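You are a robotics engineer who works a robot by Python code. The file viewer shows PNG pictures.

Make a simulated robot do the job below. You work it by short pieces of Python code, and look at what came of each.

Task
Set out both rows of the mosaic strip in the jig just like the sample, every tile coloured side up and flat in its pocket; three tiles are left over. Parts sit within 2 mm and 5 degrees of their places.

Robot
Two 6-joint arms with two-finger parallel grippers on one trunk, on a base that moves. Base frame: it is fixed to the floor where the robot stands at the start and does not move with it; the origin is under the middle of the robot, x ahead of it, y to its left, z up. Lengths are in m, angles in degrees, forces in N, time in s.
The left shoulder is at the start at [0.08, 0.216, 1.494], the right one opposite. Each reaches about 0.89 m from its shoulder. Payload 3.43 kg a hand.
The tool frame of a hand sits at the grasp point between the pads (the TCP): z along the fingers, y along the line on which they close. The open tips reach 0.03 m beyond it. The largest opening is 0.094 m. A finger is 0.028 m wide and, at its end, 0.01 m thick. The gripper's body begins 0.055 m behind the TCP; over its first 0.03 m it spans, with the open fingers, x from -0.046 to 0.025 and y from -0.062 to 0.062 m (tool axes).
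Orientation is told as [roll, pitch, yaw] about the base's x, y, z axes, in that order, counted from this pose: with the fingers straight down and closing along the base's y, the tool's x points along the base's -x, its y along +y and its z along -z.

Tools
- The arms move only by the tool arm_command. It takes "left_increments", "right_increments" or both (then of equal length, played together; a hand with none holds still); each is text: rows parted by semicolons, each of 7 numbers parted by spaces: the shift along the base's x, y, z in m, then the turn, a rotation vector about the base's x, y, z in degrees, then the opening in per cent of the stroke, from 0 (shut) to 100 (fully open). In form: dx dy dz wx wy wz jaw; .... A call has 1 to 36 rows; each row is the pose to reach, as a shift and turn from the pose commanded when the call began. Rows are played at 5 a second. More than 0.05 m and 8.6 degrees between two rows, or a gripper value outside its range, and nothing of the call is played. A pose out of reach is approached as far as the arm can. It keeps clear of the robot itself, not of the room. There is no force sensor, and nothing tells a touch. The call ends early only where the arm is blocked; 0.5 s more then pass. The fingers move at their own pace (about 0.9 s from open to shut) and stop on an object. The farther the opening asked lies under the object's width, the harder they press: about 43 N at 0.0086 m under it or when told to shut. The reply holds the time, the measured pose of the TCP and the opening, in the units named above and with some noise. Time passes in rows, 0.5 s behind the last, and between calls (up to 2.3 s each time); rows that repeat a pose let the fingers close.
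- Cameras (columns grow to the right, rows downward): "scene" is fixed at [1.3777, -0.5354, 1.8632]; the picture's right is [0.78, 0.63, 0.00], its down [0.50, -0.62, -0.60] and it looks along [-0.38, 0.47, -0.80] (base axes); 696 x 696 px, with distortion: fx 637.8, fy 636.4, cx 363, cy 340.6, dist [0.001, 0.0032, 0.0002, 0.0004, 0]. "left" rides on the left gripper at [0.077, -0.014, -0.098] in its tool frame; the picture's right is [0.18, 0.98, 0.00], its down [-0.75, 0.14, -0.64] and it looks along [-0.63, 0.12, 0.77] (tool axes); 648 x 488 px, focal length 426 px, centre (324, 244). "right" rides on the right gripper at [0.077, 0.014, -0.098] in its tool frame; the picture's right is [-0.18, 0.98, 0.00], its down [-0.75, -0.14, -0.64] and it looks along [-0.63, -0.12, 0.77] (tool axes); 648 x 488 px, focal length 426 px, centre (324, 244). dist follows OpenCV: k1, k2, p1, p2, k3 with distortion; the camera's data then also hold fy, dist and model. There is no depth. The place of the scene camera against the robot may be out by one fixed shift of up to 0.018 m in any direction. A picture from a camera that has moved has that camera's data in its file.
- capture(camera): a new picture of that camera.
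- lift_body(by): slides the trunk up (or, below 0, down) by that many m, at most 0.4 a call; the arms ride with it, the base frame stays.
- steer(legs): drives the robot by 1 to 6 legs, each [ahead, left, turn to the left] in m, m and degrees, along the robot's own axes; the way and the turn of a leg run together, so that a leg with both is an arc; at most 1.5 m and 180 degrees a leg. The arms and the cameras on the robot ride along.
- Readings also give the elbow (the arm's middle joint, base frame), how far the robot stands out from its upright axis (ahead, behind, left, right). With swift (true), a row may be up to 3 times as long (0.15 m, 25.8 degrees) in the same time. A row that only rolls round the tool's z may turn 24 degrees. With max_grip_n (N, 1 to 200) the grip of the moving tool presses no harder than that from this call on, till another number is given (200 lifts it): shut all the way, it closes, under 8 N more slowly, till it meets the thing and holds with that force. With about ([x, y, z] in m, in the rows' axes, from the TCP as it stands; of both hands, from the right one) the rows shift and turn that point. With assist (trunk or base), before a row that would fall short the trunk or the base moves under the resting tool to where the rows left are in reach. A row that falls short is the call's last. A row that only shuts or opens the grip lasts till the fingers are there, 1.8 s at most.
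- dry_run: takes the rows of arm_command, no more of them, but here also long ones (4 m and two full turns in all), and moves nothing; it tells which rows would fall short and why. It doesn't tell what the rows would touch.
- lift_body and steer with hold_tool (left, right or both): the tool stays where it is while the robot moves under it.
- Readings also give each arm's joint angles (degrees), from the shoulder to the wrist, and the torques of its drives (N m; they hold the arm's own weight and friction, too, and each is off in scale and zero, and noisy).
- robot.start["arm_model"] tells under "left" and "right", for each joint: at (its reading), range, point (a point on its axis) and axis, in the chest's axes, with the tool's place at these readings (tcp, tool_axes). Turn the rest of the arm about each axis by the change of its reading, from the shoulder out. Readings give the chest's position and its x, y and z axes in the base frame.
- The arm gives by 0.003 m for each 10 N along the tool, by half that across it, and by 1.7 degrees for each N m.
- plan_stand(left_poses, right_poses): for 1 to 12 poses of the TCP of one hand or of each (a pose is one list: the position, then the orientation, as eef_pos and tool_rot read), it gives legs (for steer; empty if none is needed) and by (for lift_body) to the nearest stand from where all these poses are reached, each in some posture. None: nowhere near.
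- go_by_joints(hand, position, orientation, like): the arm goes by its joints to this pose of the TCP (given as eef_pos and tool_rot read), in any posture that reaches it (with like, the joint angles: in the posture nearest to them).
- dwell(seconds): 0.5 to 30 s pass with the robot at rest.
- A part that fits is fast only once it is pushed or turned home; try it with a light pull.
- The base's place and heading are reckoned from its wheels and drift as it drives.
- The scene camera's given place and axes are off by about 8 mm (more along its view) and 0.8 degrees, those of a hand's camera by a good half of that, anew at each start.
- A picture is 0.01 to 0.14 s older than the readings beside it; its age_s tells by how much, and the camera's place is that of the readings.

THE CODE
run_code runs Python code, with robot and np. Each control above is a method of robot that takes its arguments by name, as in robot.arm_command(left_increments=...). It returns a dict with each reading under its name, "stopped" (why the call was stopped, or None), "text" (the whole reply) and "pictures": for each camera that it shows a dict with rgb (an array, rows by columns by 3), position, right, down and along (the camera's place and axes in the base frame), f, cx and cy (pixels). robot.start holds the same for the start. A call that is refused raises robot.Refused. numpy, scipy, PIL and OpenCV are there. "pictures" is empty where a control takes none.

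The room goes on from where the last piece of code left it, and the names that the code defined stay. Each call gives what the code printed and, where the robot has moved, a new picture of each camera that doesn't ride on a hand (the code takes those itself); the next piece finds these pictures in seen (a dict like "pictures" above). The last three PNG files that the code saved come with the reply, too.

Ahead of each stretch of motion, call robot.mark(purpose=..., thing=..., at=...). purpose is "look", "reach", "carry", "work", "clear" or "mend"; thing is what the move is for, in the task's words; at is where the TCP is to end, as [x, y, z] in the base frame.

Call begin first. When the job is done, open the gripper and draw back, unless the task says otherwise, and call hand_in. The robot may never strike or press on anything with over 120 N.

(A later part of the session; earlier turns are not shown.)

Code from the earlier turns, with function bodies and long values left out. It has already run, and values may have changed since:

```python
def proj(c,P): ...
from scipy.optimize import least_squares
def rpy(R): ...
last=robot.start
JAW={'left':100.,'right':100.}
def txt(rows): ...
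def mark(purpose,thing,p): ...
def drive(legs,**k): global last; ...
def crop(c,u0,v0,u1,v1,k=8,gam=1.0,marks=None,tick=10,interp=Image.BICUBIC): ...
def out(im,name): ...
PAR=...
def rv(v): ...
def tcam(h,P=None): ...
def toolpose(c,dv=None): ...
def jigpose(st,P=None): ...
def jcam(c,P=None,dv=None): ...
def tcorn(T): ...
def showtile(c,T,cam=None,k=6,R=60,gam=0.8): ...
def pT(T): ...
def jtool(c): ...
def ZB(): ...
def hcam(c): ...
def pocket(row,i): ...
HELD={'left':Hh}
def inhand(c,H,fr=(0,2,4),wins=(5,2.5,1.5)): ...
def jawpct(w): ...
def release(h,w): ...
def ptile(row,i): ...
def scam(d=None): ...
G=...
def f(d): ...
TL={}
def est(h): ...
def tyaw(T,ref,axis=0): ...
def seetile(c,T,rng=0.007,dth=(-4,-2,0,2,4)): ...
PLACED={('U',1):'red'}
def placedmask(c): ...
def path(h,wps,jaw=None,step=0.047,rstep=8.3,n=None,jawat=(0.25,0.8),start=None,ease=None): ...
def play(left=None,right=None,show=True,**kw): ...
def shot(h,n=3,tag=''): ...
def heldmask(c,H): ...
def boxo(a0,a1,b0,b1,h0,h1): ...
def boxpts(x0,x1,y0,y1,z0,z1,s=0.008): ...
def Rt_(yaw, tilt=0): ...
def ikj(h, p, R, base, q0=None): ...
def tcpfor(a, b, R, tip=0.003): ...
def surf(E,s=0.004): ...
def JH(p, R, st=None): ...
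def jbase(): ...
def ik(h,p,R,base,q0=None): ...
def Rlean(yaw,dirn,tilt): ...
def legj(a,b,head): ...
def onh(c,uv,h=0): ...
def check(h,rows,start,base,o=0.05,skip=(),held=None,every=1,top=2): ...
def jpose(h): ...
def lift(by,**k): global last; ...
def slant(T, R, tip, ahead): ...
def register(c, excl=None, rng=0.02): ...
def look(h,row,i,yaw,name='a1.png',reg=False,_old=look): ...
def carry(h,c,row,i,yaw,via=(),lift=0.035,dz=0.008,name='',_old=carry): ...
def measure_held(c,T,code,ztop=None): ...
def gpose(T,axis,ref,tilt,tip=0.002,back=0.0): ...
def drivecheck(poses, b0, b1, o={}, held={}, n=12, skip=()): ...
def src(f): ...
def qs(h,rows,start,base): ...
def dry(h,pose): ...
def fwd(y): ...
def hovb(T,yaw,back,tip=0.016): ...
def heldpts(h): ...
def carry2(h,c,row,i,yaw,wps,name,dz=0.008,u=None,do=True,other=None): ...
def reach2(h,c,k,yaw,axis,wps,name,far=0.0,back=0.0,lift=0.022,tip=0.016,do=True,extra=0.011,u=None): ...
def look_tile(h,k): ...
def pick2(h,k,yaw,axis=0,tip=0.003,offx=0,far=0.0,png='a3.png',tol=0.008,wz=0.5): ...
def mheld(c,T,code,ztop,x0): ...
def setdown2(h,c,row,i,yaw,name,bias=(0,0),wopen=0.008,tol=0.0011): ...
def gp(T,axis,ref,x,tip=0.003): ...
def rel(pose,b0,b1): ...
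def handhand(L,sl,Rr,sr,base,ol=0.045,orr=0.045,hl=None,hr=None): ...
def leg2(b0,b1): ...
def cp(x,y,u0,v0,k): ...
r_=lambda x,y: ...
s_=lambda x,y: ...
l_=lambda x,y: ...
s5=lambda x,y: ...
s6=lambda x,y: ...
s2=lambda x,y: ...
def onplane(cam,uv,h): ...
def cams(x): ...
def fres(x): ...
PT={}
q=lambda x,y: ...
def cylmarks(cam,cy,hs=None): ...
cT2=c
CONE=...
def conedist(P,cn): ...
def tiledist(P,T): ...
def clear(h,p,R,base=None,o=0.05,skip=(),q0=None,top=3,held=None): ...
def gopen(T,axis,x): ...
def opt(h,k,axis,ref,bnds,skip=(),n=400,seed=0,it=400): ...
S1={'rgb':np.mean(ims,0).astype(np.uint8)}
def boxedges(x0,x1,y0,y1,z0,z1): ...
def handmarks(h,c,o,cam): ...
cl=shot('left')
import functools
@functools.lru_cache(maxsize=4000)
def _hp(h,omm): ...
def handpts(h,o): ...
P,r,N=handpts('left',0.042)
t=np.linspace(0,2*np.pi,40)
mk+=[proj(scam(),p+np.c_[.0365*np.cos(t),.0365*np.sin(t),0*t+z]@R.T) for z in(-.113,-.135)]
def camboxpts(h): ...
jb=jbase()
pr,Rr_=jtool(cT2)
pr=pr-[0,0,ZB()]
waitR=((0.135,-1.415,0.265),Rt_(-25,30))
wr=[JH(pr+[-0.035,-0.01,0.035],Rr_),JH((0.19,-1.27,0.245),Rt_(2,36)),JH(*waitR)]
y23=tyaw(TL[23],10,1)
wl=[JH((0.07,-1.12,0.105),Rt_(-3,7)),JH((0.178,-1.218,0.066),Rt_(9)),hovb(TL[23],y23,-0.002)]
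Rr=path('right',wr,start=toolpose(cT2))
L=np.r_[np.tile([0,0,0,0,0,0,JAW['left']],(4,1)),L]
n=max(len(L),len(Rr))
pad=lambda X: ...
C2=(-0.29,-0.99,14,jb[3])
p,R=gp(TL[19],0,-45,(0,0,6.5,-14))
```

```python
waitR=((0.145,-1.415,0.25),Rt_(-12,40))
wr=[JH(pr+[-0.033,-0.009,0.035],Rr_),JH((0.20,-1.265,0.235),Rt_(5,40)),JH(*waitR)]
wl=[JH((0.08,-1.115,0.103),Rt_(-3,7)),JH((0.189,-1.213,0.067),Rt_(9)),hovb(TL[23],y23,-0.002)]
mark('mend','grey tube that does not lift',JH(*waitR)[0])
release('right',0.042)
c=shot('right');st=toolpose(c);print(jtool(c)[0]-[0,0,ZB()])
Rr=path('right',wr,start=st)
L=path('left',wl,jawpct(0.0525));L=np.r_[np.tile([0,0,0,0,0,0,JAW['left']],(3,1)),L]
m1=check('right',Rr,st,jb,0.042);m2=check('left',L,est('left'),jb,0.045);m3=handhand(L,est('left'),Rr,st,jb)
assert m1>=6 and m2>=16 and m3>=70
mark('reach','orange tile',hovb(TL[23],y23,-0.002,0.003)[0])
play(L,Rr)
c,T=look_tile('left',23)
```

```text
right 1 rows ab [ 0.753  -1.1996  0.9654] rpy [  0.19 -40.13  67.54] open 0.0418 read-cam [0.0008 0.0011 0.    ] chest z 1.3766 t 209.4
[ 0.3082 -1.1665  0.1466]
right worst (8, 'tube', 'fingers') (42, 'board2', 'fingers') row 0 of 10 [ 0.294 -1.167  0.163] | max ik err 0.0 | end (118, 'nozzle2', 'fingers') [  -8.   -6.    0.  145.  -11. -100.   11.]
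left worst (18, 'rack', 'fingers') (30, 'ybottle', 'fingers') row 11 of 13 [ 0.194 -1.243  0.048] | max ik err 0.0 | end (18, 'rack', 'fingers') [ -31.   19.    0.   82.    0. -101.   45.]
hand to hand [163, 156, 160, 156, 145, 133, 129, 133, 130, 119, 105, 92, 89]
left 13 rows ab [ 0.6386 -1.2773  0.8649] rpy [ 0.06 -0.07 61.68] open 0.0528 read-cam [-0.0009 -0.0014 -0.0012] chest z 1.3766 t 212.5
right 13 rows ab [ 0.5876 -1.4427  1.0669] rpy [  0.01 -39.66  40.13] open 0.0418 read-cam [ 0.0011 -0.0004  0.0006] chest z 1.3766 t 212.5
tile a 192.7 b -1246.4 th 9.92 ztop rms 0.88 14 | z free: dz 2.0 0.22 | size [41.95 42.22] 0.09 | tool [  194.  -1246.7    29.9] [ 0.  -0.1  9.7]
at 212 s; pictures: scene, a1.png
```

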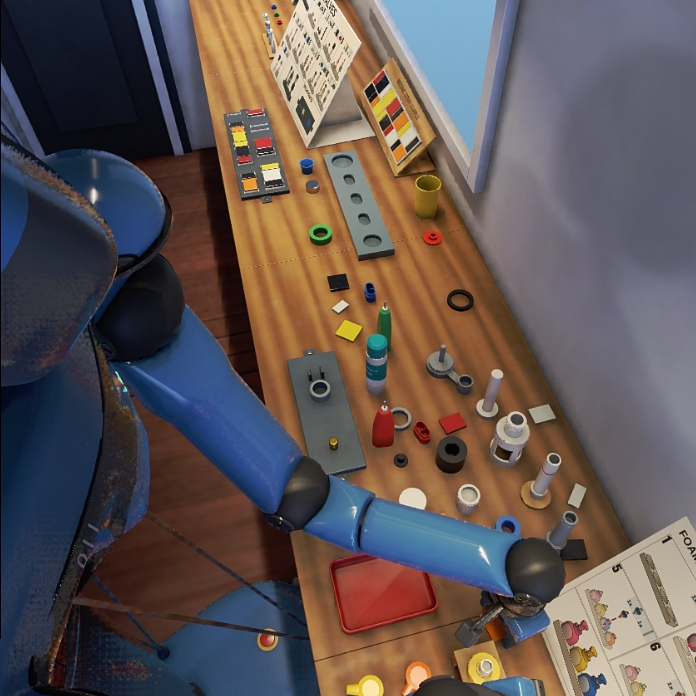

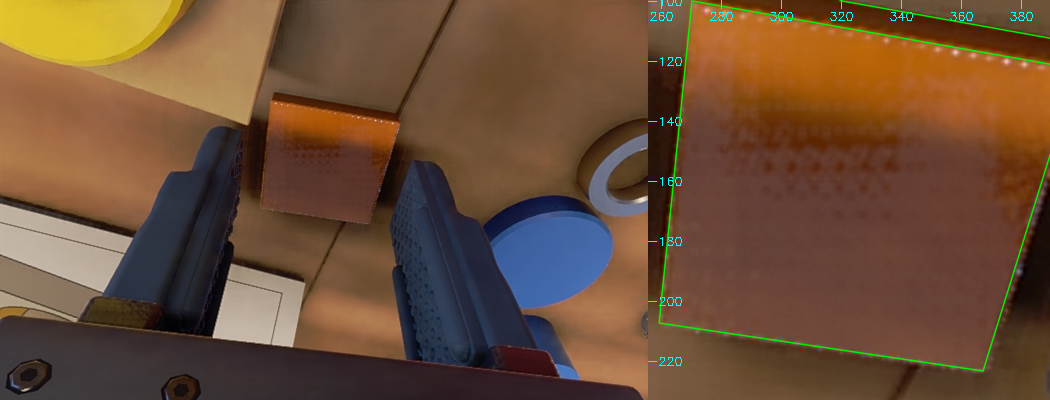

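```python
TL[23]=T.copy()
g=pick2('left',23,10,1,wz=0.3,offx=-0.001);gL=g
```

```text
tile a 192.7 b -1246.4 th 9.92 ztop rms 0.87 14 | z free: dz 2.0 0.22 | size [41.95 42.22] 0.09 | tool [  194.  -1246.7    29.9] [ 0.  -0.1  9.7]
left inc [-0.0007 -0.0002 -0.0109 -0.1228  0.0348  0.214  55.8511]
left 4 rows ab [ 0.6368 -1.2775  0.8549] rpy [ 0.08 -0.07 61.82] open 0.0413 read-cam [ 0.0005  0.0008 -0.0012] chest z 1.3766 t 214.7
tool z 19.07 19.94
[(np.float64(-4.0), 0, nan), (np.float64(-2.26), 5, 0.04), (np.float64(-0.82), 10, 0.36), (np.float64(-0.82), 10, 0.36), (np.float64(2.29), 5, 0.06)]
held a -0.8 b 0.0 th -0.16 ztop -26.21 size 41.44 x 41.44 x 7.36 rms 0.36 10 | free width 41.72 0.02 x -0.76 th -0.16 | tip over bottom 3.57
at 215 s; pictures: scene, a3.png
```

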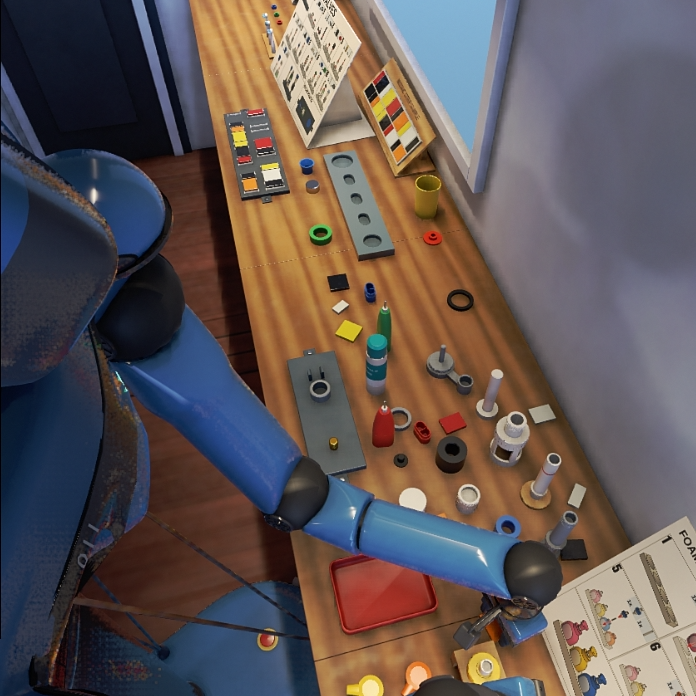

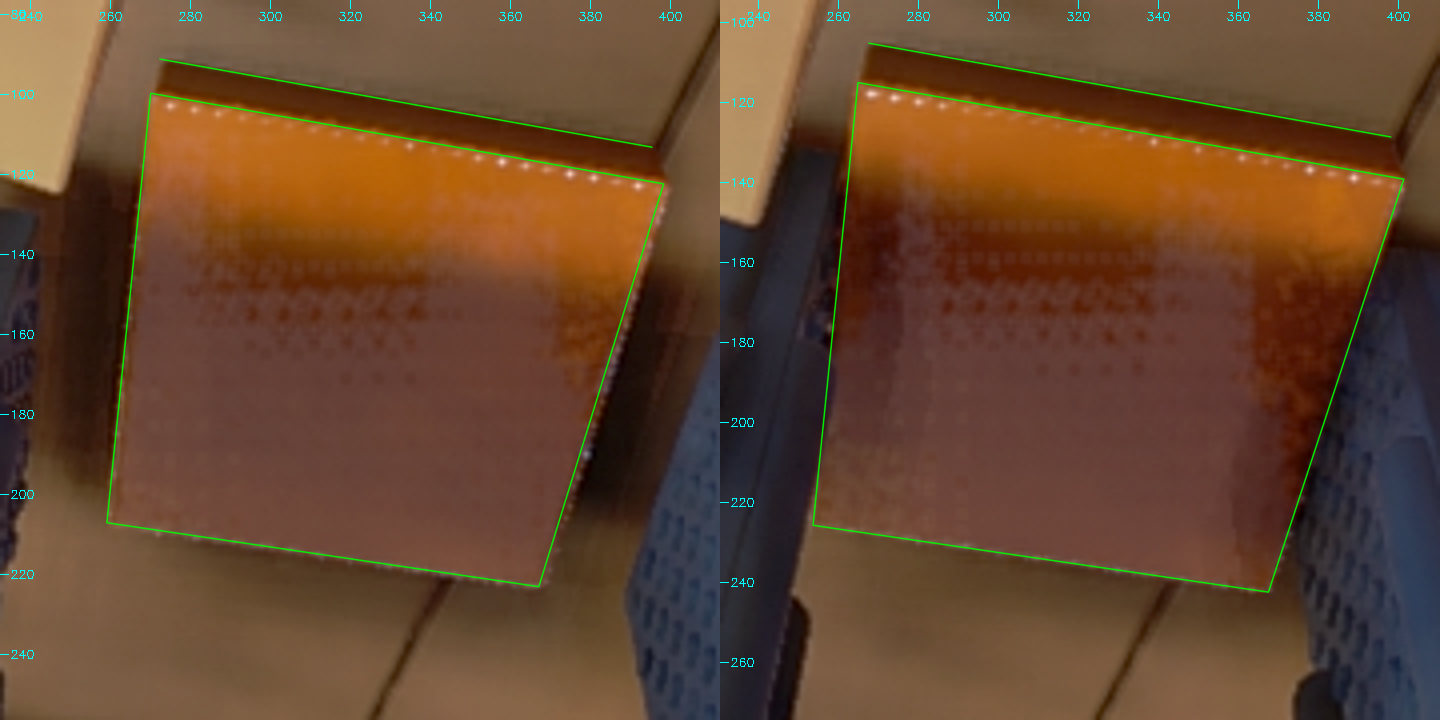

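```python
trL2=((0.012,-1.0,0.115),Rt_(10,13))
wl=[JH((0.195,-1.232,0.06),Rt_(10)),JH((0.17,-1.185,0.085),Rt_(10,3)),JH((0.07,-1.09,0.108),Rt_(10,9)),JH(*trL2)]
L=path('left',wl,start=toolpose(gL));m=check('left',L,toolpose(gL),jb,0.0414,held=heldpts('left'));print(qs('left',L,toolpose(gL),jb));assert m>=16
mark('carry','orange tile',JH(*trL2)[0]);play(left=L)
jb=jbase();C2=(-0.297,-0.995,14,jb[3])
drivecheck({h:jpose(h) for h in('left','right')},jb,C2,held={'left':heldpts('left')})
```

```text
left worst (18, 'rack', 'held') (36, 'ybottle', 'fingers') row 0 of 10 [ 0.196 -1.237  0.054] | max ik err 0.0 | end (59, 'knob', 'fingers') [  -8.  -29.    0.  143.   -5. -102.   20.]
[[  196 -1237    54   -30    19     0    84     0  -103    44     0]
 [  186 -1210    75   -29    15     0    93    -1  -107    42     0]
 [  161 -1174    89   -27     8     0   105    -3  -110    39     0]
 [  128 -1145    98   -26     2     0   115    -4  -112    38     0]
 [   94 -1115   104   -25    -6     0   124    -5  -112    37     0]
 [   64 -1082   109   -23   -13     0   131    -6  -110    34     0]
 [   39 -1046   112   -18   -20     0   137    -6  -107    29     0]
 [   21 -1017   114   -12   -26     0   141    -5  -104    24     0]
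 [   14 -1003   115    -9   -28     0   142    -5  -102    21     0]
 [   12 -1000   115    -8   -29     0   143    -5  -102    20     0]]
left 10 rows ab [ 0.4626 -1.0259  0.9356] rpy [ -0.07 -12.63  62.11] open 0.0413 read-cam [-0.0011  0.0001 -0.0009] chest z 1.3766 t 217.1
left ((46, 'pin2', 'held'), np.float64(0.27), array([-0.001, -0.922,  0.116]), array([-0.282, -1.134]), np.float64(0.0)) end (61, 'ring2', 'fingers') [-0.069 -0.726  0.116] max base a -0.282
right ((117, 'nozzle2', 'fingers'), np.float64(0.0), array([ 0.147, -1.414,  0.249]), array([-0.284, -1.187]), np.float64(0.0)) end (131, 'tube', 'fingers') [ 0.182 -1.083  0.249] max base a -0.282
at 217 s; pictures: scene
```

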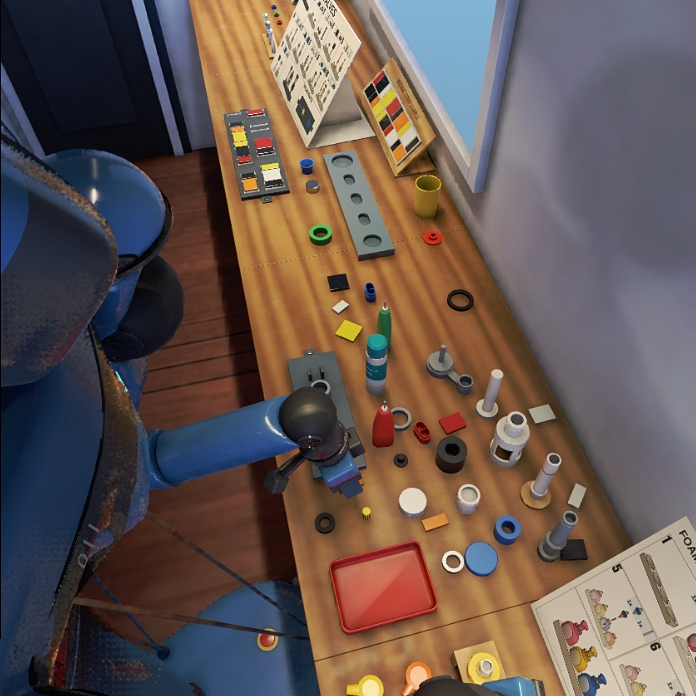

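```python
mark('reach','white tile',JH((0.182,-1.083,0.249),waitR[1])[0])
drive([leg2(jbase(),C2)])
PAR['J5']=PAR['J4'].copy();STAND=5
print(jbase())
cl=shot('left');cr=shot('right')
cam=jcam(cr);mk=sum([cylmarks(cam,(cn[0],cn[1],*cn[2][-1]))[2:] for cn in CONE.values()],[])+[proj(cam,tcorn(TL[k])[0][[0,1,2,3,0]]) for k in(18,19,20)]
out(crop(cr,0,0,648,380,3,0.7,marks=mk,tick=20),'a1.png');out(crop(cl,0,0,648,380,2,0.7,tick=20),'a2.png')
```

```text
stopped None base [0.8989, -0.4871, 65.5] chest ab [ 0.1527 -1.0082  1.3756] 65.30329576881033 t 219.4
(np.float64(-0.29694641679103206), np.float64(-0.9871105315883296), np.float64(13.360944954345669), np.float64(0.556062090520301))
at 219 s; pictures: scene, a1.png, a2.png
```

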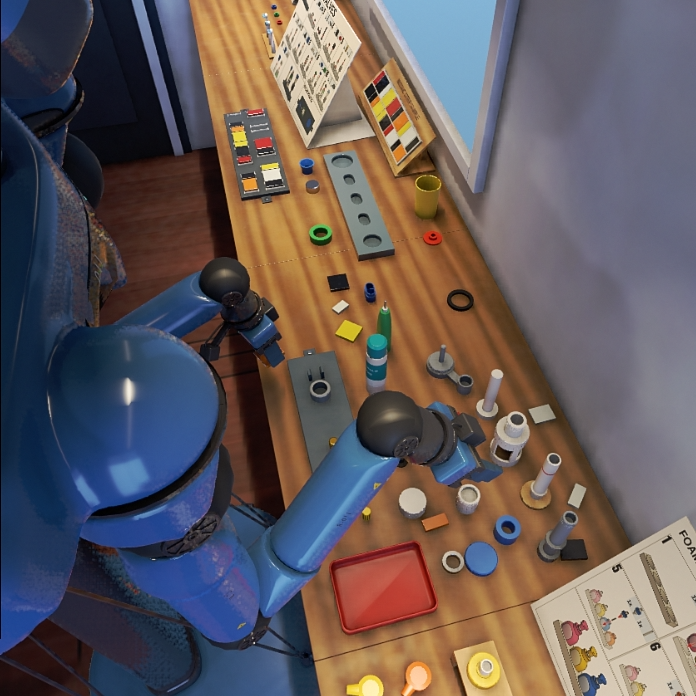

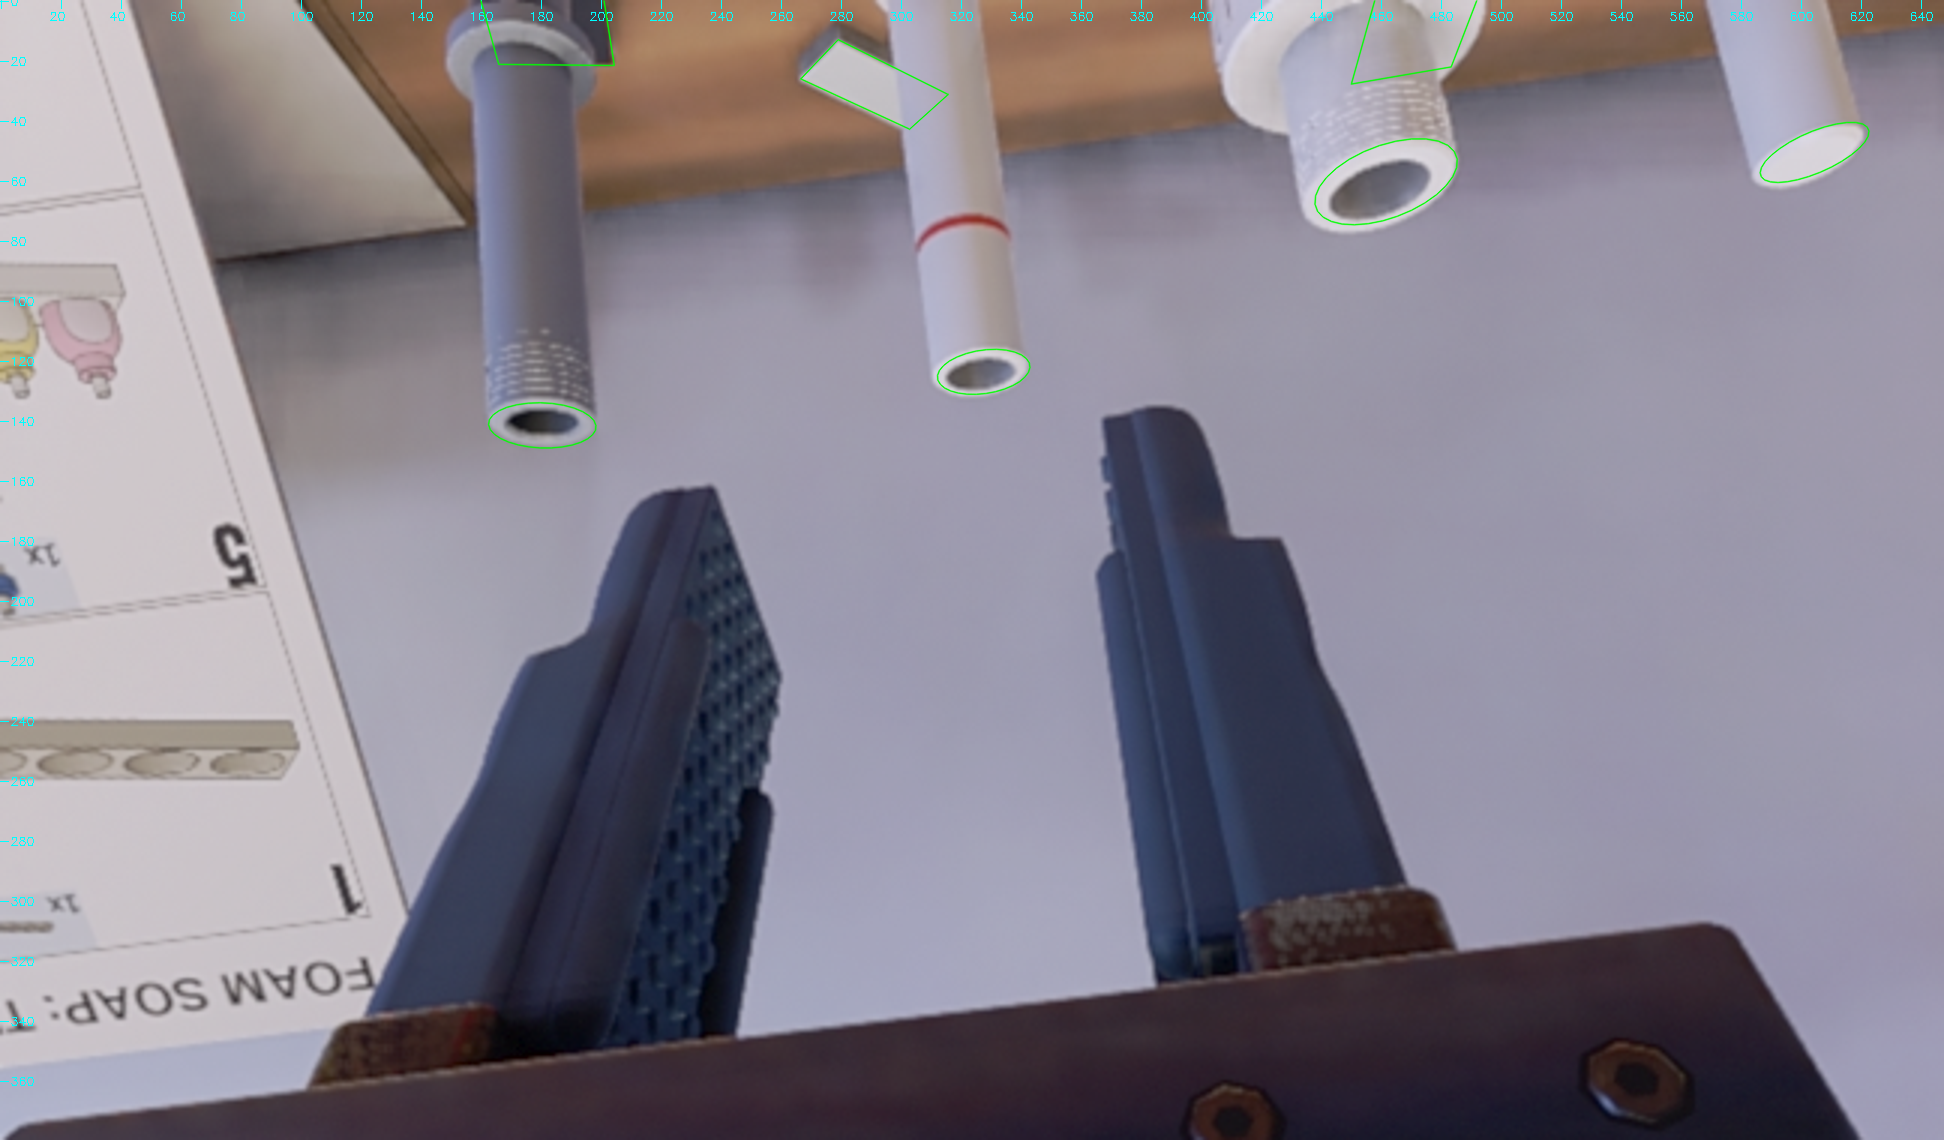

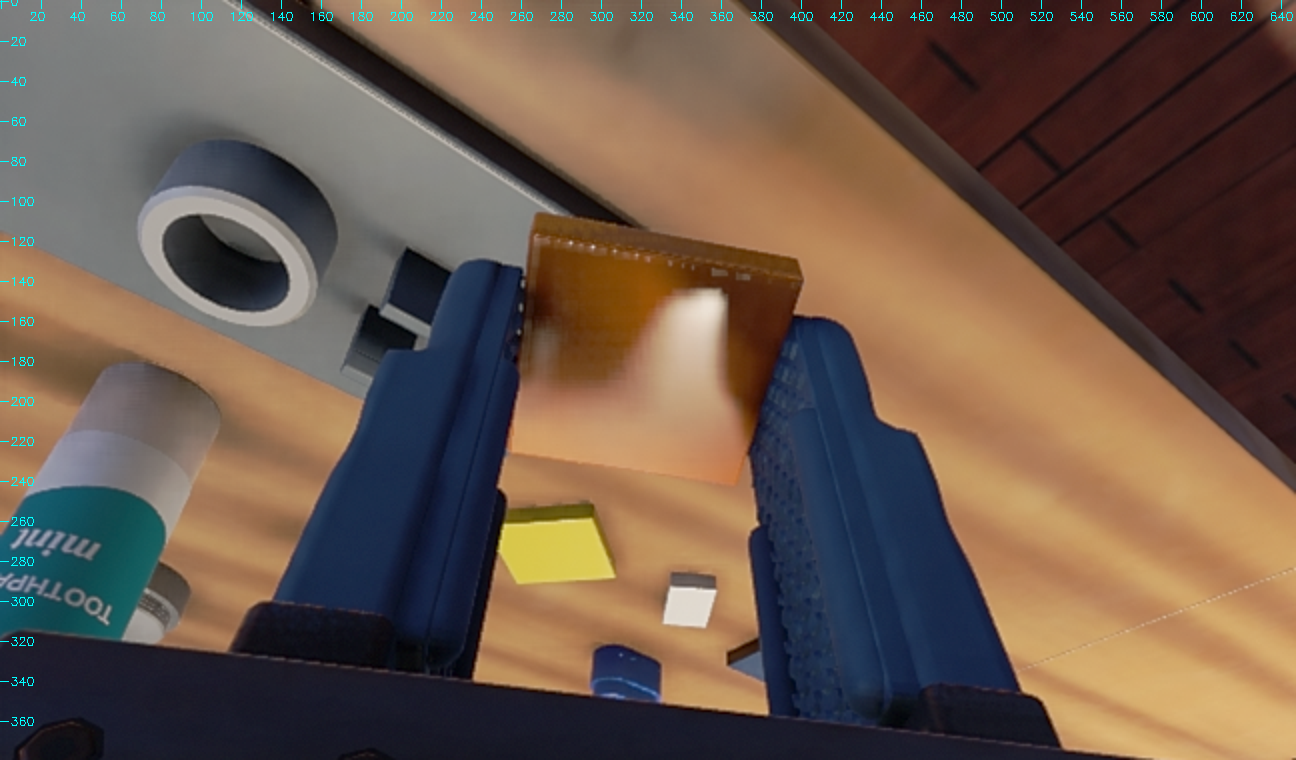

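```python
LM={k:np.array([cn[0],cn[1],cn[2][-1][0]]) for k,cn in CONE.items()}
CONE['valve']=(0.312,-0.9774,[(0,.0285),(.0815,.0275),(.1172,.0156)])
def regpts(items,sig=(0.03,0.03)):
    # items: (shot, 3D point with height over the bench, pixel); moves the stand's frame
    J0=PAR['J%d'%STAND].copy();ids=list({id(c_):c_ for c_,_,_ in items}.values())
    def f(x):
        P=dict(PAR);P['J%d'%STAND]=J0+[x[0],x[1],x[2],0,0,x[3]];r=[x[:2]/sig[0],x[2:3]/0.0007,x[3:4]/sig[1]]
        for j,c_ in enumerate(ids):
            d=x[4+6*j:10+6*j];cam=jcam(c_,P,d);r+=[d[:3]/0.0005,d[3:]/0.002]
            r+=[(proj(cam,np.array(p_)+[0,0,ZB()])-uv)/0.6 for cc,p_,uv in items if cc is c_]
        return np.concatenate(r)
    s_=least_squares(f,np.zeros(4+6*len(ids)),loss='soft_l1',x_scale=1e-3);x=s_.x;b0=jbase();PAR['J%d'%STAND]=J0+[x[0],x[1],x[2],0,0,x[3]]
    for j,c_ in enumerate(ids): c_['dv'][:]=x[4+6*j:10+6*j]
    print('res',np.round(s_.fun[10:]*0.6,1),'base',np.round(b0,4),'->',np.round(jbase(),4))
q=lambda x,y:cp(x,y,0,0,3)
regpts([(cr,LM['tube'],q(542,423)),(cr,LM['ringpost'],q(981,373)),(cr,LM['valve'],q(1380,188)),(cr,LM['whitepost'],q(1810,155)),(cr,PT['t19a'],q(837,39)),(cr,PT['t19b'],q(799,79))])
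jb=jbase();X19=(0,0,6.5,-14);p19,R19=gp(TL[19],0,-45,X19);print(p19,clear('right',p19,R19,jb,0.078,(19,),top=5))
wr=[JH((0.30,-1.095,0.215),Rt_(-28,20)),JH((0.366,-1.095,0.172),Rt_(-43,6)),JH(p19+[-0.002,0,0.08],Rt_(-45,0.5)),JH(p19+[0,0,0.015],R19)]
Rr=path('right',wr,jawpct(0.078),start=toolpose(cr),step=0.035,jawat=(0.1,0.5))
def checkv(h,rows,start,base,skip=(),held=None,o=None):
    oo,Rj=jigpose(STAND);q=None;m=999
    for r in rows:
        p=Rj.T@(start[0]+r[:3]-oo)-[0,0,ZB()];R=Rj.T@rv(np.radians(r[3:6]))@start[1]
        res,q,e=clear(h,p,R,base,o or r[6]*0.00094,skip,q,3,held);print((p*1e3).round(),rpy(R).round(),q[[1,3,5,6]],e,res);m=min(m,res[0][0])
    return m
checkv('right',Rr,toolpose(cr),jb,(19,));print(robot.dry_run(right_increments=txt(Rr))['text'])
```

```text
res [-0.   1.3  0.1  0.2  0.4 -0.7 -0.4  0.1 -0.2 -0.2  0.1 -0.3] base [-0.2969 -0.9871 13.3609  0.5561] -> [-0.2976 -0.9854 13.2691  0.5563]
[ 0.3834 -1.0937  0.033 ] ([(13, 'ringpost', 'ring'), (13, 'wall', 'body'), (17, 'tile20', 'fingers'), (27, 'tube', 'fingers'), (28, 'valve', 'cam')], array([  5.,  36.,   0.,  52.,  -0., -88.,  53.]), np.float64(0.0))
[  192. -1081.   248.] [  0. -38.   1.] [  -3.  142. -103.   13.] 0.0 [(126, 'tube', 'fingers'), (139, 'ringpost', 'fingers'), (140, 'rack', 'elbow')]
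[  212. -1085.   245.] [  1. -35.  -5.] [   2.  138. -107.   17.] 0.0 [(110, 'tube', 'fingers'), (120, 'ringpost', 'fingers'), (127, 'board2', 'fingers')]
[  236. -1089.   239.] [  2. -31. -11.] [   7.  131. -110.   21.] 0.0 [(91, 'tube', 'fingers'), (98, 'ringpost', 'fingers'), (107, 'board2', 'fingers')]
[  260. -1092.   231.] [  1. -26. -18.] [  12.  124. -113.   26.] 0.0 [(72, 'tube', 'fingers'), (77, 'ringpost', 'fingers'), (96, 'board2', 'fingers')]
[  284. -1094.   221.] [  1. -23. -24.] [  17.  116. -114.   32.] 0.0 [(56, 'ringpost', 'fingers'), (56, 'tube', 'fingers'), (87, 'board2', 'fingers')]
[  309. -1095.   211.] [  0. -18. -30.] [  22.  107. -115.   37.] 0.0004 [(40, 'ringpost', 'fingers'), (40, 'tube', 'fingers'), (84, 'board2', 'fingers')]
[  338. -1096.   197.] [  0. -13. -36.] [  27.   97. -115.   43.] 0.0 [(24, 'tube', 'fingers'), (30, 'ringpost', 'fingers'), (64, 'wall', 'fingers')]
[  362. -1095.   178.] [  0.  -8. -41.] [  32.   86. -113.   50.] 0.0 [(24, 'tube', 'fingers'), (37, 'wall', 'fingers'), (39, 'ringpost', 'fingers')]
[  374. -1094.   153.] [  0.  -4. -44.] [  34.   77. -109.   52.] 0.0 [(24, 'wall', 'fingers'), (26, 'tube', 'fingers'), (34, 'ringpost', 'fingers')]
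[  381. -1094.   119.] [  0.  -1. -45.] [  35.   69. -104.   54.] 0.0 [(16, 'wall', 'body'), (29, 'ringpost', 'fingers'), (29, 'tube', 'fingers')]
[  383. -1094.    87.] [ -0.  -0. -45.] [ 35.  63. -98.  54.] 0.0 [(14, 'wall', 'body'), (19, 'ringpost', 'body'), (29, 'tube', 'fingers')]
[  383. -1094.    62.] [ -0.  -0. -45.] [ 35.  58. -94.  54.] 0.0 [(13, 'wall', 'body'), (16, 'ringpost', 'body'), (28, 'tube', 'fingers')]
[  383. -1094.    51.] [ -0.  -0. -45.] [ 36.  56. -92.  53.] 0.0 [(13, 'wall', 'body'), (15, 'ringpost', 'body'), (22, 'tile20', 'fingers')]
[  383. -1094.    48.] [ -0.   0. -45.] [ 36.  55. -91.  53.] 0.0 [(13, 'wall', 'body'), (15, 'ringpost', 'body'), (20, 'tile20', 'fingers')]
every row is in reach
at 219 s; pictures: scene
```

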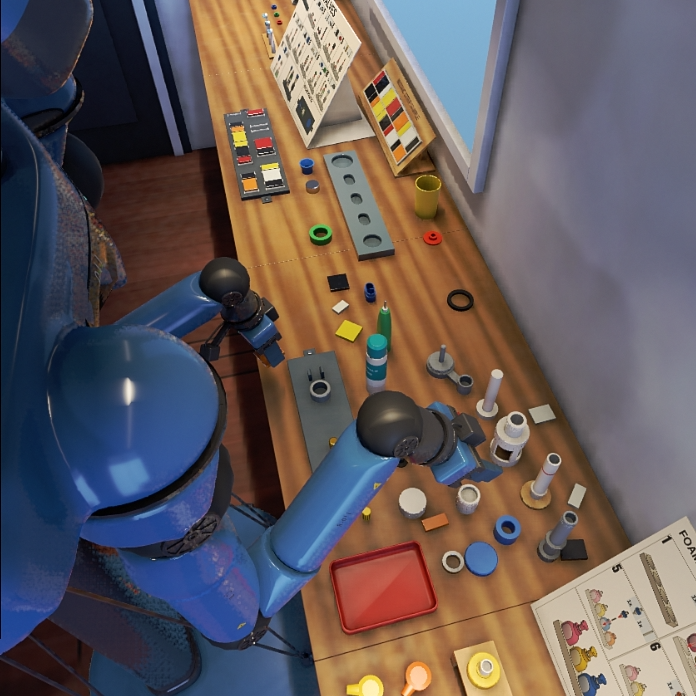

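```python
wr[0]=JH((0.30,-1.095,0.216),Rt_(-28,23))
Rr=path('right',wr,jawpct(0.078),start=toolpose(cr),step=0.035,jawat=(0.1,0.5))
m=check('right',Rr,toolpose(cr),jb,0.04,(19,));assert m>=12
mark('reach','white tile',JH(p19,R19)[0]);play(right=Rr)
c,T=look_tile('right',19)
```

```text
right worst (13, 'wall', 'body') (16, 'ringpost', 'body') row 11 of 14 [ 0.383 -1.094  0.062] | max ik err 0.0 | end (13, 'wall', 'body') [  5.  36.   0.  55.  -0. -91.  53.]
right 14 rows ab [ 0.8314 -1.1271  0.8659] rpy [ 0.18 -0.25  6.87] open 0.0777 read-cam [ 0.0011 -0.0013  0.0016] chest z 1.3756 t 222.7
tile a 398.7 b -1086.0 th 44.63 zto rms 0.7 16 | z free: dz 2.12 0.17 | size [42.14 19.12] 0.08 | tool [  383.5 -1092.8    32.7] [  0.2  -0.3 -45.2]
at 223 s; pictures: scene, a1.png
```

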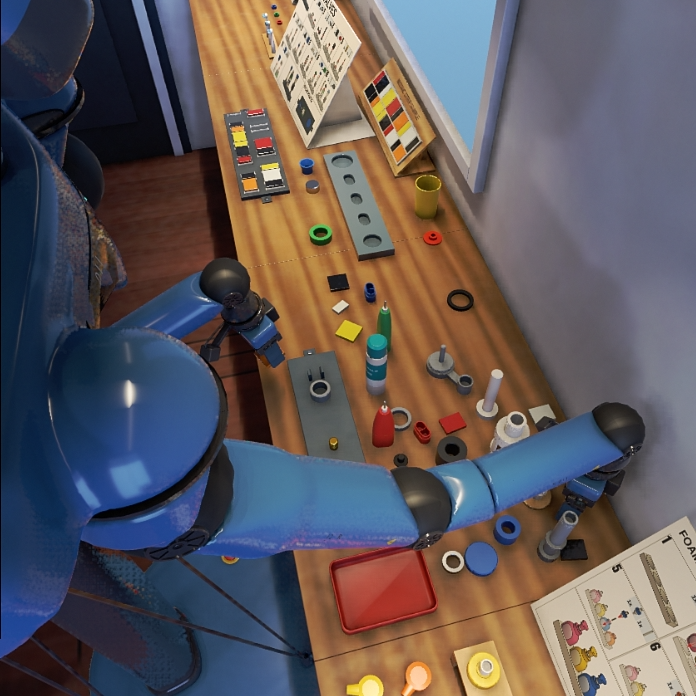

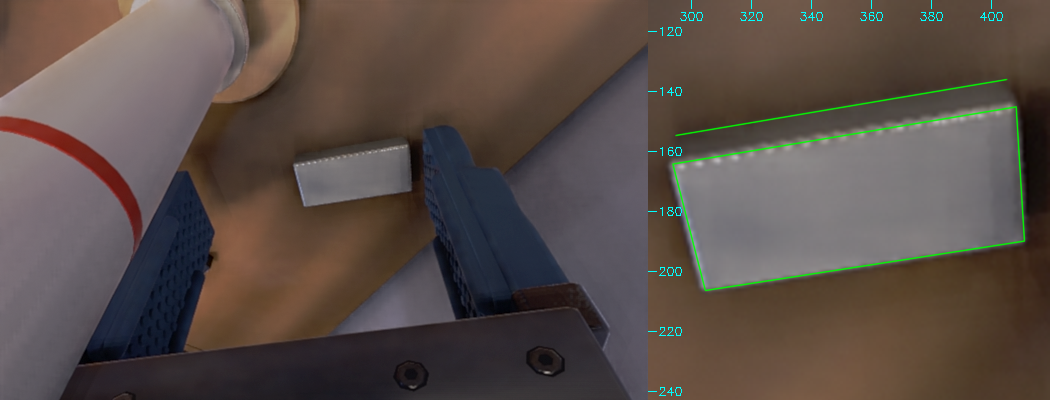

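```python
def pick3(h,c,k,T,Tz,yaw,axis,x,wz=0.5,tip=0.003,n=3,png='a3.png'):
    code=G[k][3];T2=T*(1-wz)+Tz*wz;p,R=jtool(c);pt,Rt=gp(T2,axis,yaw,x,tip);pt[2]+=T2[3]-T2[6]-ZB()
    rows=path(h,[JH(pt,Rt)],start=toolpose(c),n=n)
    f=np.clip(np.arange(1,len(rows)+1)/(len(rows)-1),0,1)[:,None];rows[:,:2]=f*rows[-1,:2];rows[:,3:6]=f*rows[-1,3:6]
    print(h,'inc',rows[-1],clear(h,pt,Rt,None,JAW[h]*0.00094,(k,))[0]);e=rows[-1].copy();e[6]=0
    play(**{h:np.r_[rows,[e]]},max_grip_n=15)
    g=shot(h);z1=p[2]+rows[-1,2];z2=jtool(g)[0][2];print('tool z',round(z1*1e3,2),round(z2*1e3,2),'opening',last[h+'_opening'])
    out(crop(g,150,60,500,330,3,0.7,tick=20),png)
    return g,T2[3]-(z1+z2)/2
T,Tz,o=seetile(c,T)
g,zt=pick3('right',c,19,T,Tz,-45,0,(0,0,6.5,-14),wz=0.6,tip=0.0035)
if abs(last['right_opening']-0.0414)<0.001:
    HELD['right']=mheld(g,T,G[19][3],zt,0.0065);out(showtile(g,HELD['right'],hcam(g),R=110,k=4,gam=.7),'a3.png')
```

```text
tile a 398.7 b -1086.0 th 44.63 zto rms 0.7 16 | z free: dz 2.12 0.17 | size [42.14 19.12] 0.08 | tool [  383.5 -1092.8    32.7] [  0.2  -0.3 -45.2]
right inc [-0.0016  0.0014 -0.0125 -0.239   0.2842 -0.2315 82.9787] [(11, 'ringpost', 'body'), (13, 'wall', 'body'), (21, 'tile20', 'fingers')]
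right 4 rows ab [ 0.8301 -1.1257  0.8536] rpy [-0.45  0.22  6.95] open 0.0413 read-cam [ 0.0018  0.0001 -0.0004] chest z 1.3756 t 226.6
tool z 20.24 19.43 opening 0.0413
[(np.float64(4.21), 6, 0.96), (np.float64(4.22), 6, 0.96), (np.float64(7.63), 10, 0.11), (np.float64(7.63), 10, 0.11), (np.float64(9.82), 3, 0.19)]
held a 7.6 b 0.0 th -0.21 ztop -25.87 size 18.98 x 41.44 x 7.36 rms 0.11 10 | free width 18.91 0.08 x 7.62 th -0.21 | tip over bottom 3.23
at 227 s; pictures: scene, a3.png
```

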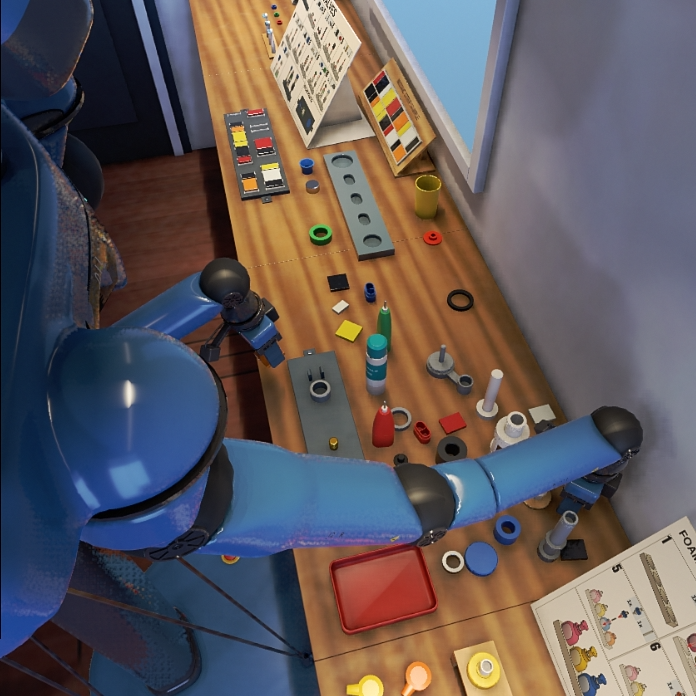

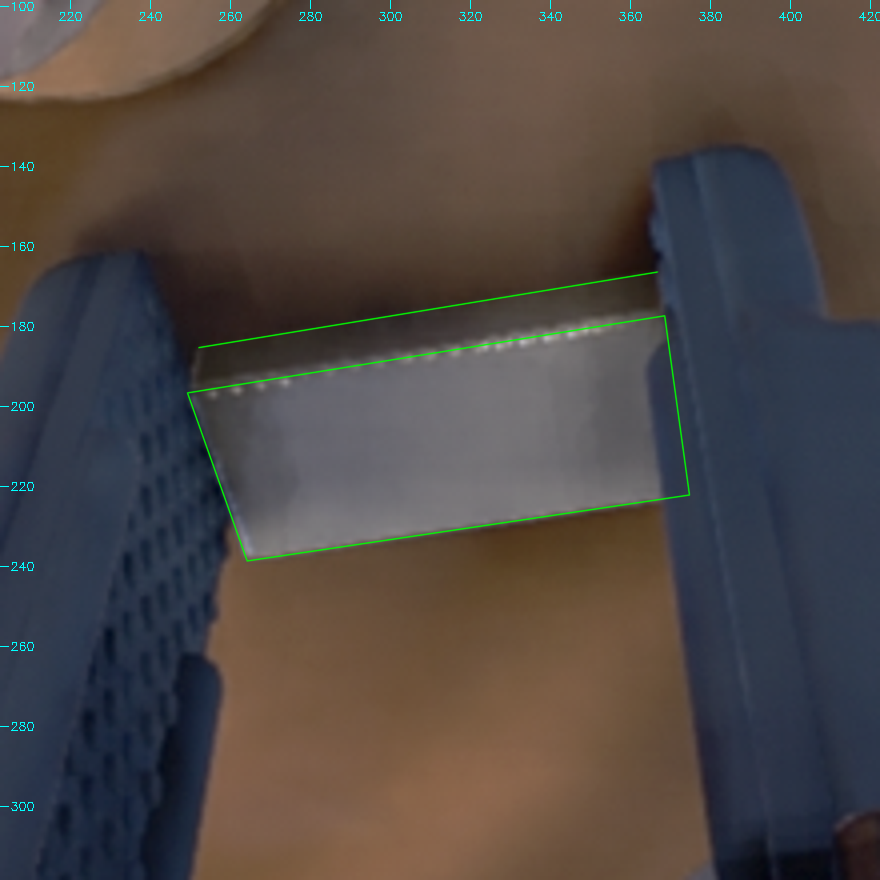

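```python
gR=g;p,R=jtool(g);p=p-[0,0,ZB()];jb=jbase()
trR2=((0.135,-1.075,0.23),Rt_(15,40))
wr=[JH(p+[0,-0.0005,0.05],Rt_(-45)),JH(p+[-0.003,-0.001,0.10],Rt_(-45,1)),JH((0.366,-1.095,0.175),Rt_(-43,7)),JH((0.30,-1.092,0.22),Rt_(-26,24)),JH(*trR2)]
Rr=path('right',wr,start=toolpose(g),step=0.04)
m=checkv('right',Rr,toolpose(g),jb,(19,),heldpts('right'),0.0414);print(robot.dry_run(right_increments=txt(Rr))['text'])
B2=(-0.297,-0.22,15,jb[3])
drivecheck({'right':trR2,'left':jpose('left')},jb,B2,held={h:heldpts(h) for h in HELD},n=40,skip=(19,))
for nm,h,pp,y in(('U7','left',(*pocket('U',7),0.056),90),('U3','right',(*pocket('U',3),0.056),90),('U2','right',(*pocket('U',2),0.056),90),('U4','right',(*pocket('U',4),0.056),90)): print(nm,clear(h,pp,Rt_(y),B2,0.05,top=2))
for k,ax,ref in((7,0,88),(7,1,-2),(9,1,48),(9,0,-42),(9,0,138)):
    pp,RR=gp(TL[k],ax,ref,(0,0,0,0));print(k,ref,clear('right',pp,RR,B2,0.052,top=2))
```

```text
[  383. -1092.    52.] [ -0.   0. -45.] [ 36.  56. -92.  54.] 0.0 [(13, 'wall', 'body'), (14, 'ringpost', 'body'), (38, 'tile20', 'fingers')]
[  383. -1092.    84.] [ -0.   0. -45.] [ 36.  62. -98.  54.] 0.0 [(13, 'wall', 'body'), (17, 'ringpost', 'body'), (42, 'tube', 'body')]
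[  381. -1092.   122.] [  0.  -1. -45.] [  35.   69. -104.   54.] 0.0 [(16, 'wall', 'body'), (22, 'ringpost', 'fingers'), (49, 'tube', 'fingers')]
[  373. -1094.   160.] [  0.  -4. -44.] [  34.   78. -110.   53.] 0.0 [(26, 'ringpost', 'fingers'), (26, 'wall', 'body'), (45, 'tube', 'fingers')]
[  358. -1096.   186.] [  0. -10. -40.] [  31.   89. -113.   48.] 0.0 [(28, 'ringpost', 'fingers'), (41, 'tube', 'fingers'), (48, 'wall', 'body')]
[  337. -1095.   204.] [  1. -15. -35.] [  26.   99. -114.   42.] 0.0 [(34, 'ringpost', 'fingers'), (42, 'tube', 'fingers'), (75, 'wall', 'fingers')]
[  314. -1093.   217.] [  0. -21. -29.] [  22.  108. -114.   37.] 0.0 [(46, 'ringpost', 'fingers'), (50, 'tube', 'fingers'), (98, 'valve', 'fingers')]
[  289. -1091.   221.] [  0. -25. -23.] [  16.  116. -112.   31.] 0.0 [(54, 'ringpost', 'fingers'), (58, 'tube', 'fingers'), (100, 'valve', 'fingers')]
[  263. -1089.   224.] [  1. -28. -16.] [  11.  124. -110.   26.] 0.0 [(69, 'ringpost', 'held'), (69, 'tube', 'fingers'), (103, 'board2', 'fingers')]
[  235. -1087.   227.] [  2. -31.  -9.] [   5.  131. -107.   20.] 0.0 [(84, 'tube', 'fingers'), (86, 'ringpost', 'held'), (112, 'board2', 'fingers')]
[  206. -1083.   228.] [  2. -34.  -2.] [  -1.  137. -104.   15.] 0.0 [(103, 'tube', 'fingers'), (110, 'ringpost', 'held'), (123, 'board2', 'fingers')]
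[  174. -1080.   230.] [  1. -37.   6.] [  -7.  143. -100.   10.] 0.0 [(127, 'tube', 'fingers'), (137, 'ringpost', 'held'), (144, 'rack', 'elbow')]
[  150. -1077.   230.] [  1. -39.  12.] [-13. 147. -96.   7.] 0.0 [(137, 'redbottle', 'fingers'), (147, 'tube', 'fingers'), (156, 'ringpost', 'held')]
[  138. -1075.   230.] [  0. -40.  14.] [-15. 147. -93.   5.] 0.0087 [(132, 'redbottle', 'fingers'), (157, 'tube', 'fingers'), (161, 'rack', 'fingers')]
[  135. -1075.   230.] [ -0. -40.  15.] [-15. 147. -92.   5.] 0.0108 [(131, 'redbottle', 'fingers'), (160, 'tube', 'fingers'), (161, 'rack', 'fingers')]
right hand would fall short: row 14, 15 (row 14: joint 3 at its end (1 is at the shoulder); short by 0.015 m and 3.0 degrees; the last pose is in reach with the trunk moved by 0.05 m; with assist the robot looks for a place from which the rows are in reach)
right ((49, 'green', 'fingers'), np.float64(0.44), array([ 0.139, -0.735,  0.23 ]), array([-0.295, -0.652]), np.float64(0.0108)) end (183, 'bench', 'arm') [ 0.138 -0.296  0.23 ] max base a -0.294
left ((61, 'ring2', 'fingers'), np.float64(0.0), array([-0.066, -0.72 ,  0.116]), array([-0.298, -0.986]), np.float64(0.0)) end (197, 'board1', 'held') [-0.074  0.053  0.116] max base a -0.294
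U7 ([(50, 'bluefun', 'fingers'), (80, 'board1', 'fingers')], array([ -27.,   -6.,    0.,  115.,    0., -109.,  102.]), np.float64(0.0))
U3 ([(71, 'board1', 'fingers'), (71, 'wedge1', 'fingers')], array([-54.,  30.,   0.,  66.,   0., -96., -21.]), np.float64(0.0))
U2 ([(69, 'board1', 'fingers'), (69, 'wedge1', 'fingers')], array([-55.,  37.,   0.,  55.,   0., -92., -20.]), np.float64(0.0))
U4 ([(73, 'board1', 'fingers'), (73, 'wedge1', 'fingers')], array([ -52.,   25.,    0.,   75.,    0., -100.,  -23.]), np.float64(0.0))
7 88 ([(34, 'bluecap', 'fingers'), (93, 'green', 'cam')], array([  35.,   -9.,    0.,  114.,   -0., -105., -108.]), np.float64(0.0))
7 -2 ([(34, 'bluecap', 'fingers'), (132, 'green', 'body')], array([  35.,   -9.,    0.,  114.,   -0., -105.,  -18.]), np.float64(0.0))
9 48 ([(18, 'green', 'body'), (61, 'bluecap', 'box')], array([  56.,    0.,    0.,  104.,   -0., -104.,  -89.]), np.float64(0.0))
9 -42 ([(20, 'green', 'box'), (40, 'bluecap', 'fingers')], array([  56.,    0.,    0.,  104.,   -0., -104.,    1.]), np.float64(0.0))
9 138 ([(-14, 'green', 'cam'), (40, 'bluecap', 'fingers')], array([  54.,    0.,    0.,  104.,   -2., -104., -172.]), np.float64(0.0192))
at 227 s; pictures: scene
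```

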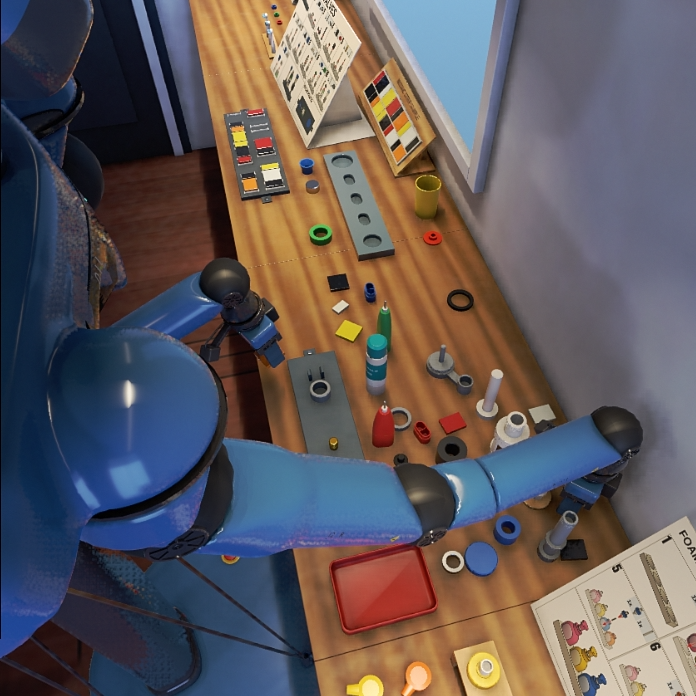

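```python
trR2=((0.19,-1.08,0.23),Rt_(2,35))
wr[-1]=JH(*trR2)
Rr=path('right',wr,start=toolpose(g),step=0.04)
m=check('right',Rr,toolpose(g),jb,0.0414,(19,),heldpts('right'));assert m>=12
mark('carry','white tile',JH(*trR2)[0]);play(right=Rr)
LOOSE=[20]
c=shot('right');H2,o,e=inhand(c,HELD['right'],(0,2),(2,1.5));print(pT(H2),len(o),e)
out(showtile(c,HELD['right'],hcam(c),R=110,k=3,gam=.7),'a3.png')
drivecheck({h:jpose(h) for h in('left','right')},jbase(),B2,held={h:heldpts(h) for h in HELD},n=40)
```

```text
right worst (13, 'wall', 'body') (14, 'ringpost', 'body') row 0 of 13 [ 0.383 -1.092  0.052] | max ik err 0.0 | end (117, 'tube', 'fingers') [  -8.   -3.    0.  140.  -11. -103.   13.]
right 13 rows ab [ 0.6379 -1.1108  1.0499] rpy [  0.16 -34.98  53.88] open 0.0413 read-cam [ 0.0008 -0.0007  0.0001] chest z 1.3756 t 229.7
a 7.5 b 0.0 th 0.03 ztop -25.87 size 18.98 x 41.44 x 7.36 10 0.15090932892072922
left ((61, 'ring2', 'fingers'), np.float64(0.0), array([-0.066, -0.72 ,  0.116]), array([-0.297, -0.986]), np.float64(0.0)) end (197, 'board1', 'held') [-0.074  0.053  0.116] max base a -0.294
right ((52, 'green', 'fingers'), np.float64(0.44), array([ 0.194, -0.739,  0.231]), array([-0.294, -0.652]), np.float64(0.0)) end (147, 'bench', 'arm') [ 0.193 -0.299  0.231] max base a -0.294
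at 230 s; pictures: scene, a3.png
```

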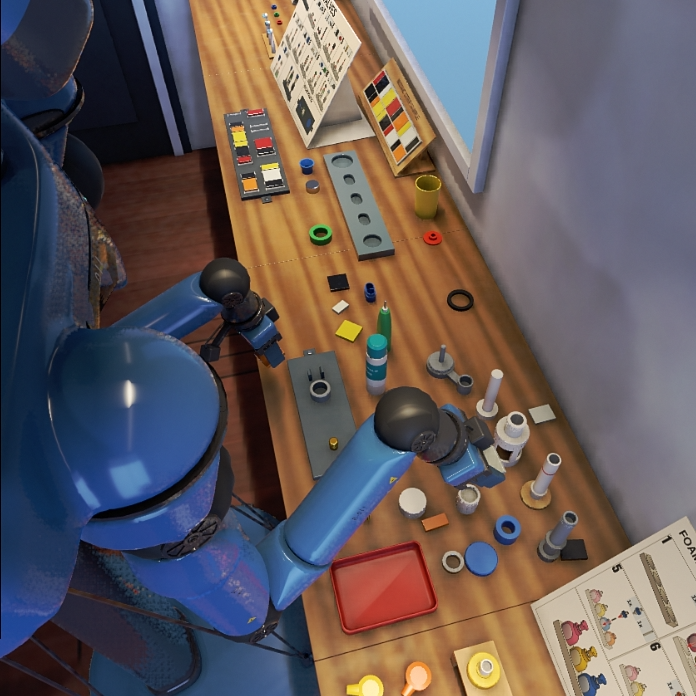

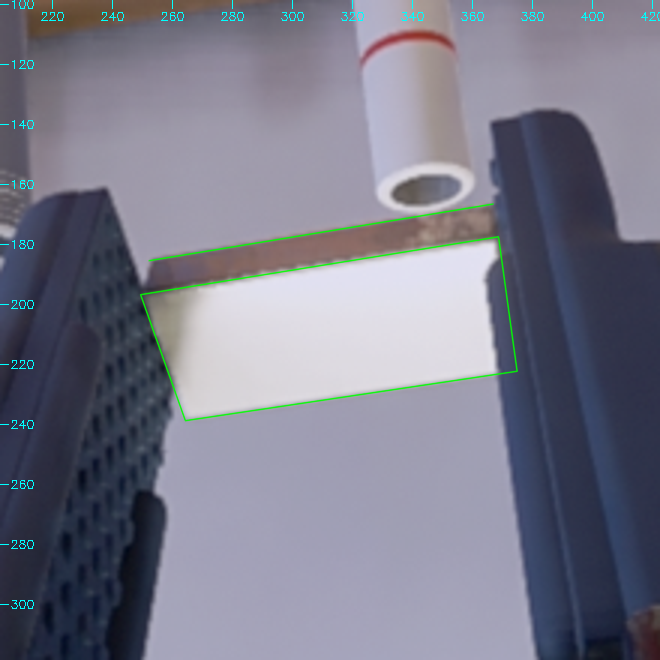

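```python
mark('carry','orange tile and white tile',JH((-0.074,0.053,0.116),np.eye(3))[0])
drive([leg2(jbase(),B2)])
PAR['J6']=PAR['J5'].copy();STAND=6
print(jbase())
cl=shot('left');cr=shot('right')
ex=placedmask(cl)|heldmask(cl,HELD['left'])
a=crop(cl,0,0,648,400,2,0.8,marks=[proj(jcam(cl),tcorn(ptile(*k))[0][[0,1,2,3,0]]) for k in PLACED],tick=0)
out(a,'a1.png')
```

```text
stopped None base [0.3109, -0.0064, 66.0] chest ab [ 0.1793 -0.2495  1.3756] 66.034020572821 t 233.9
(np.float64(-0.285117450116358), np.float64(-0.2263681733521088), np.float64(13.999791087997409), np.float64(0.5559850335891849))
at 234 s; pictures: scene, a1.png
```

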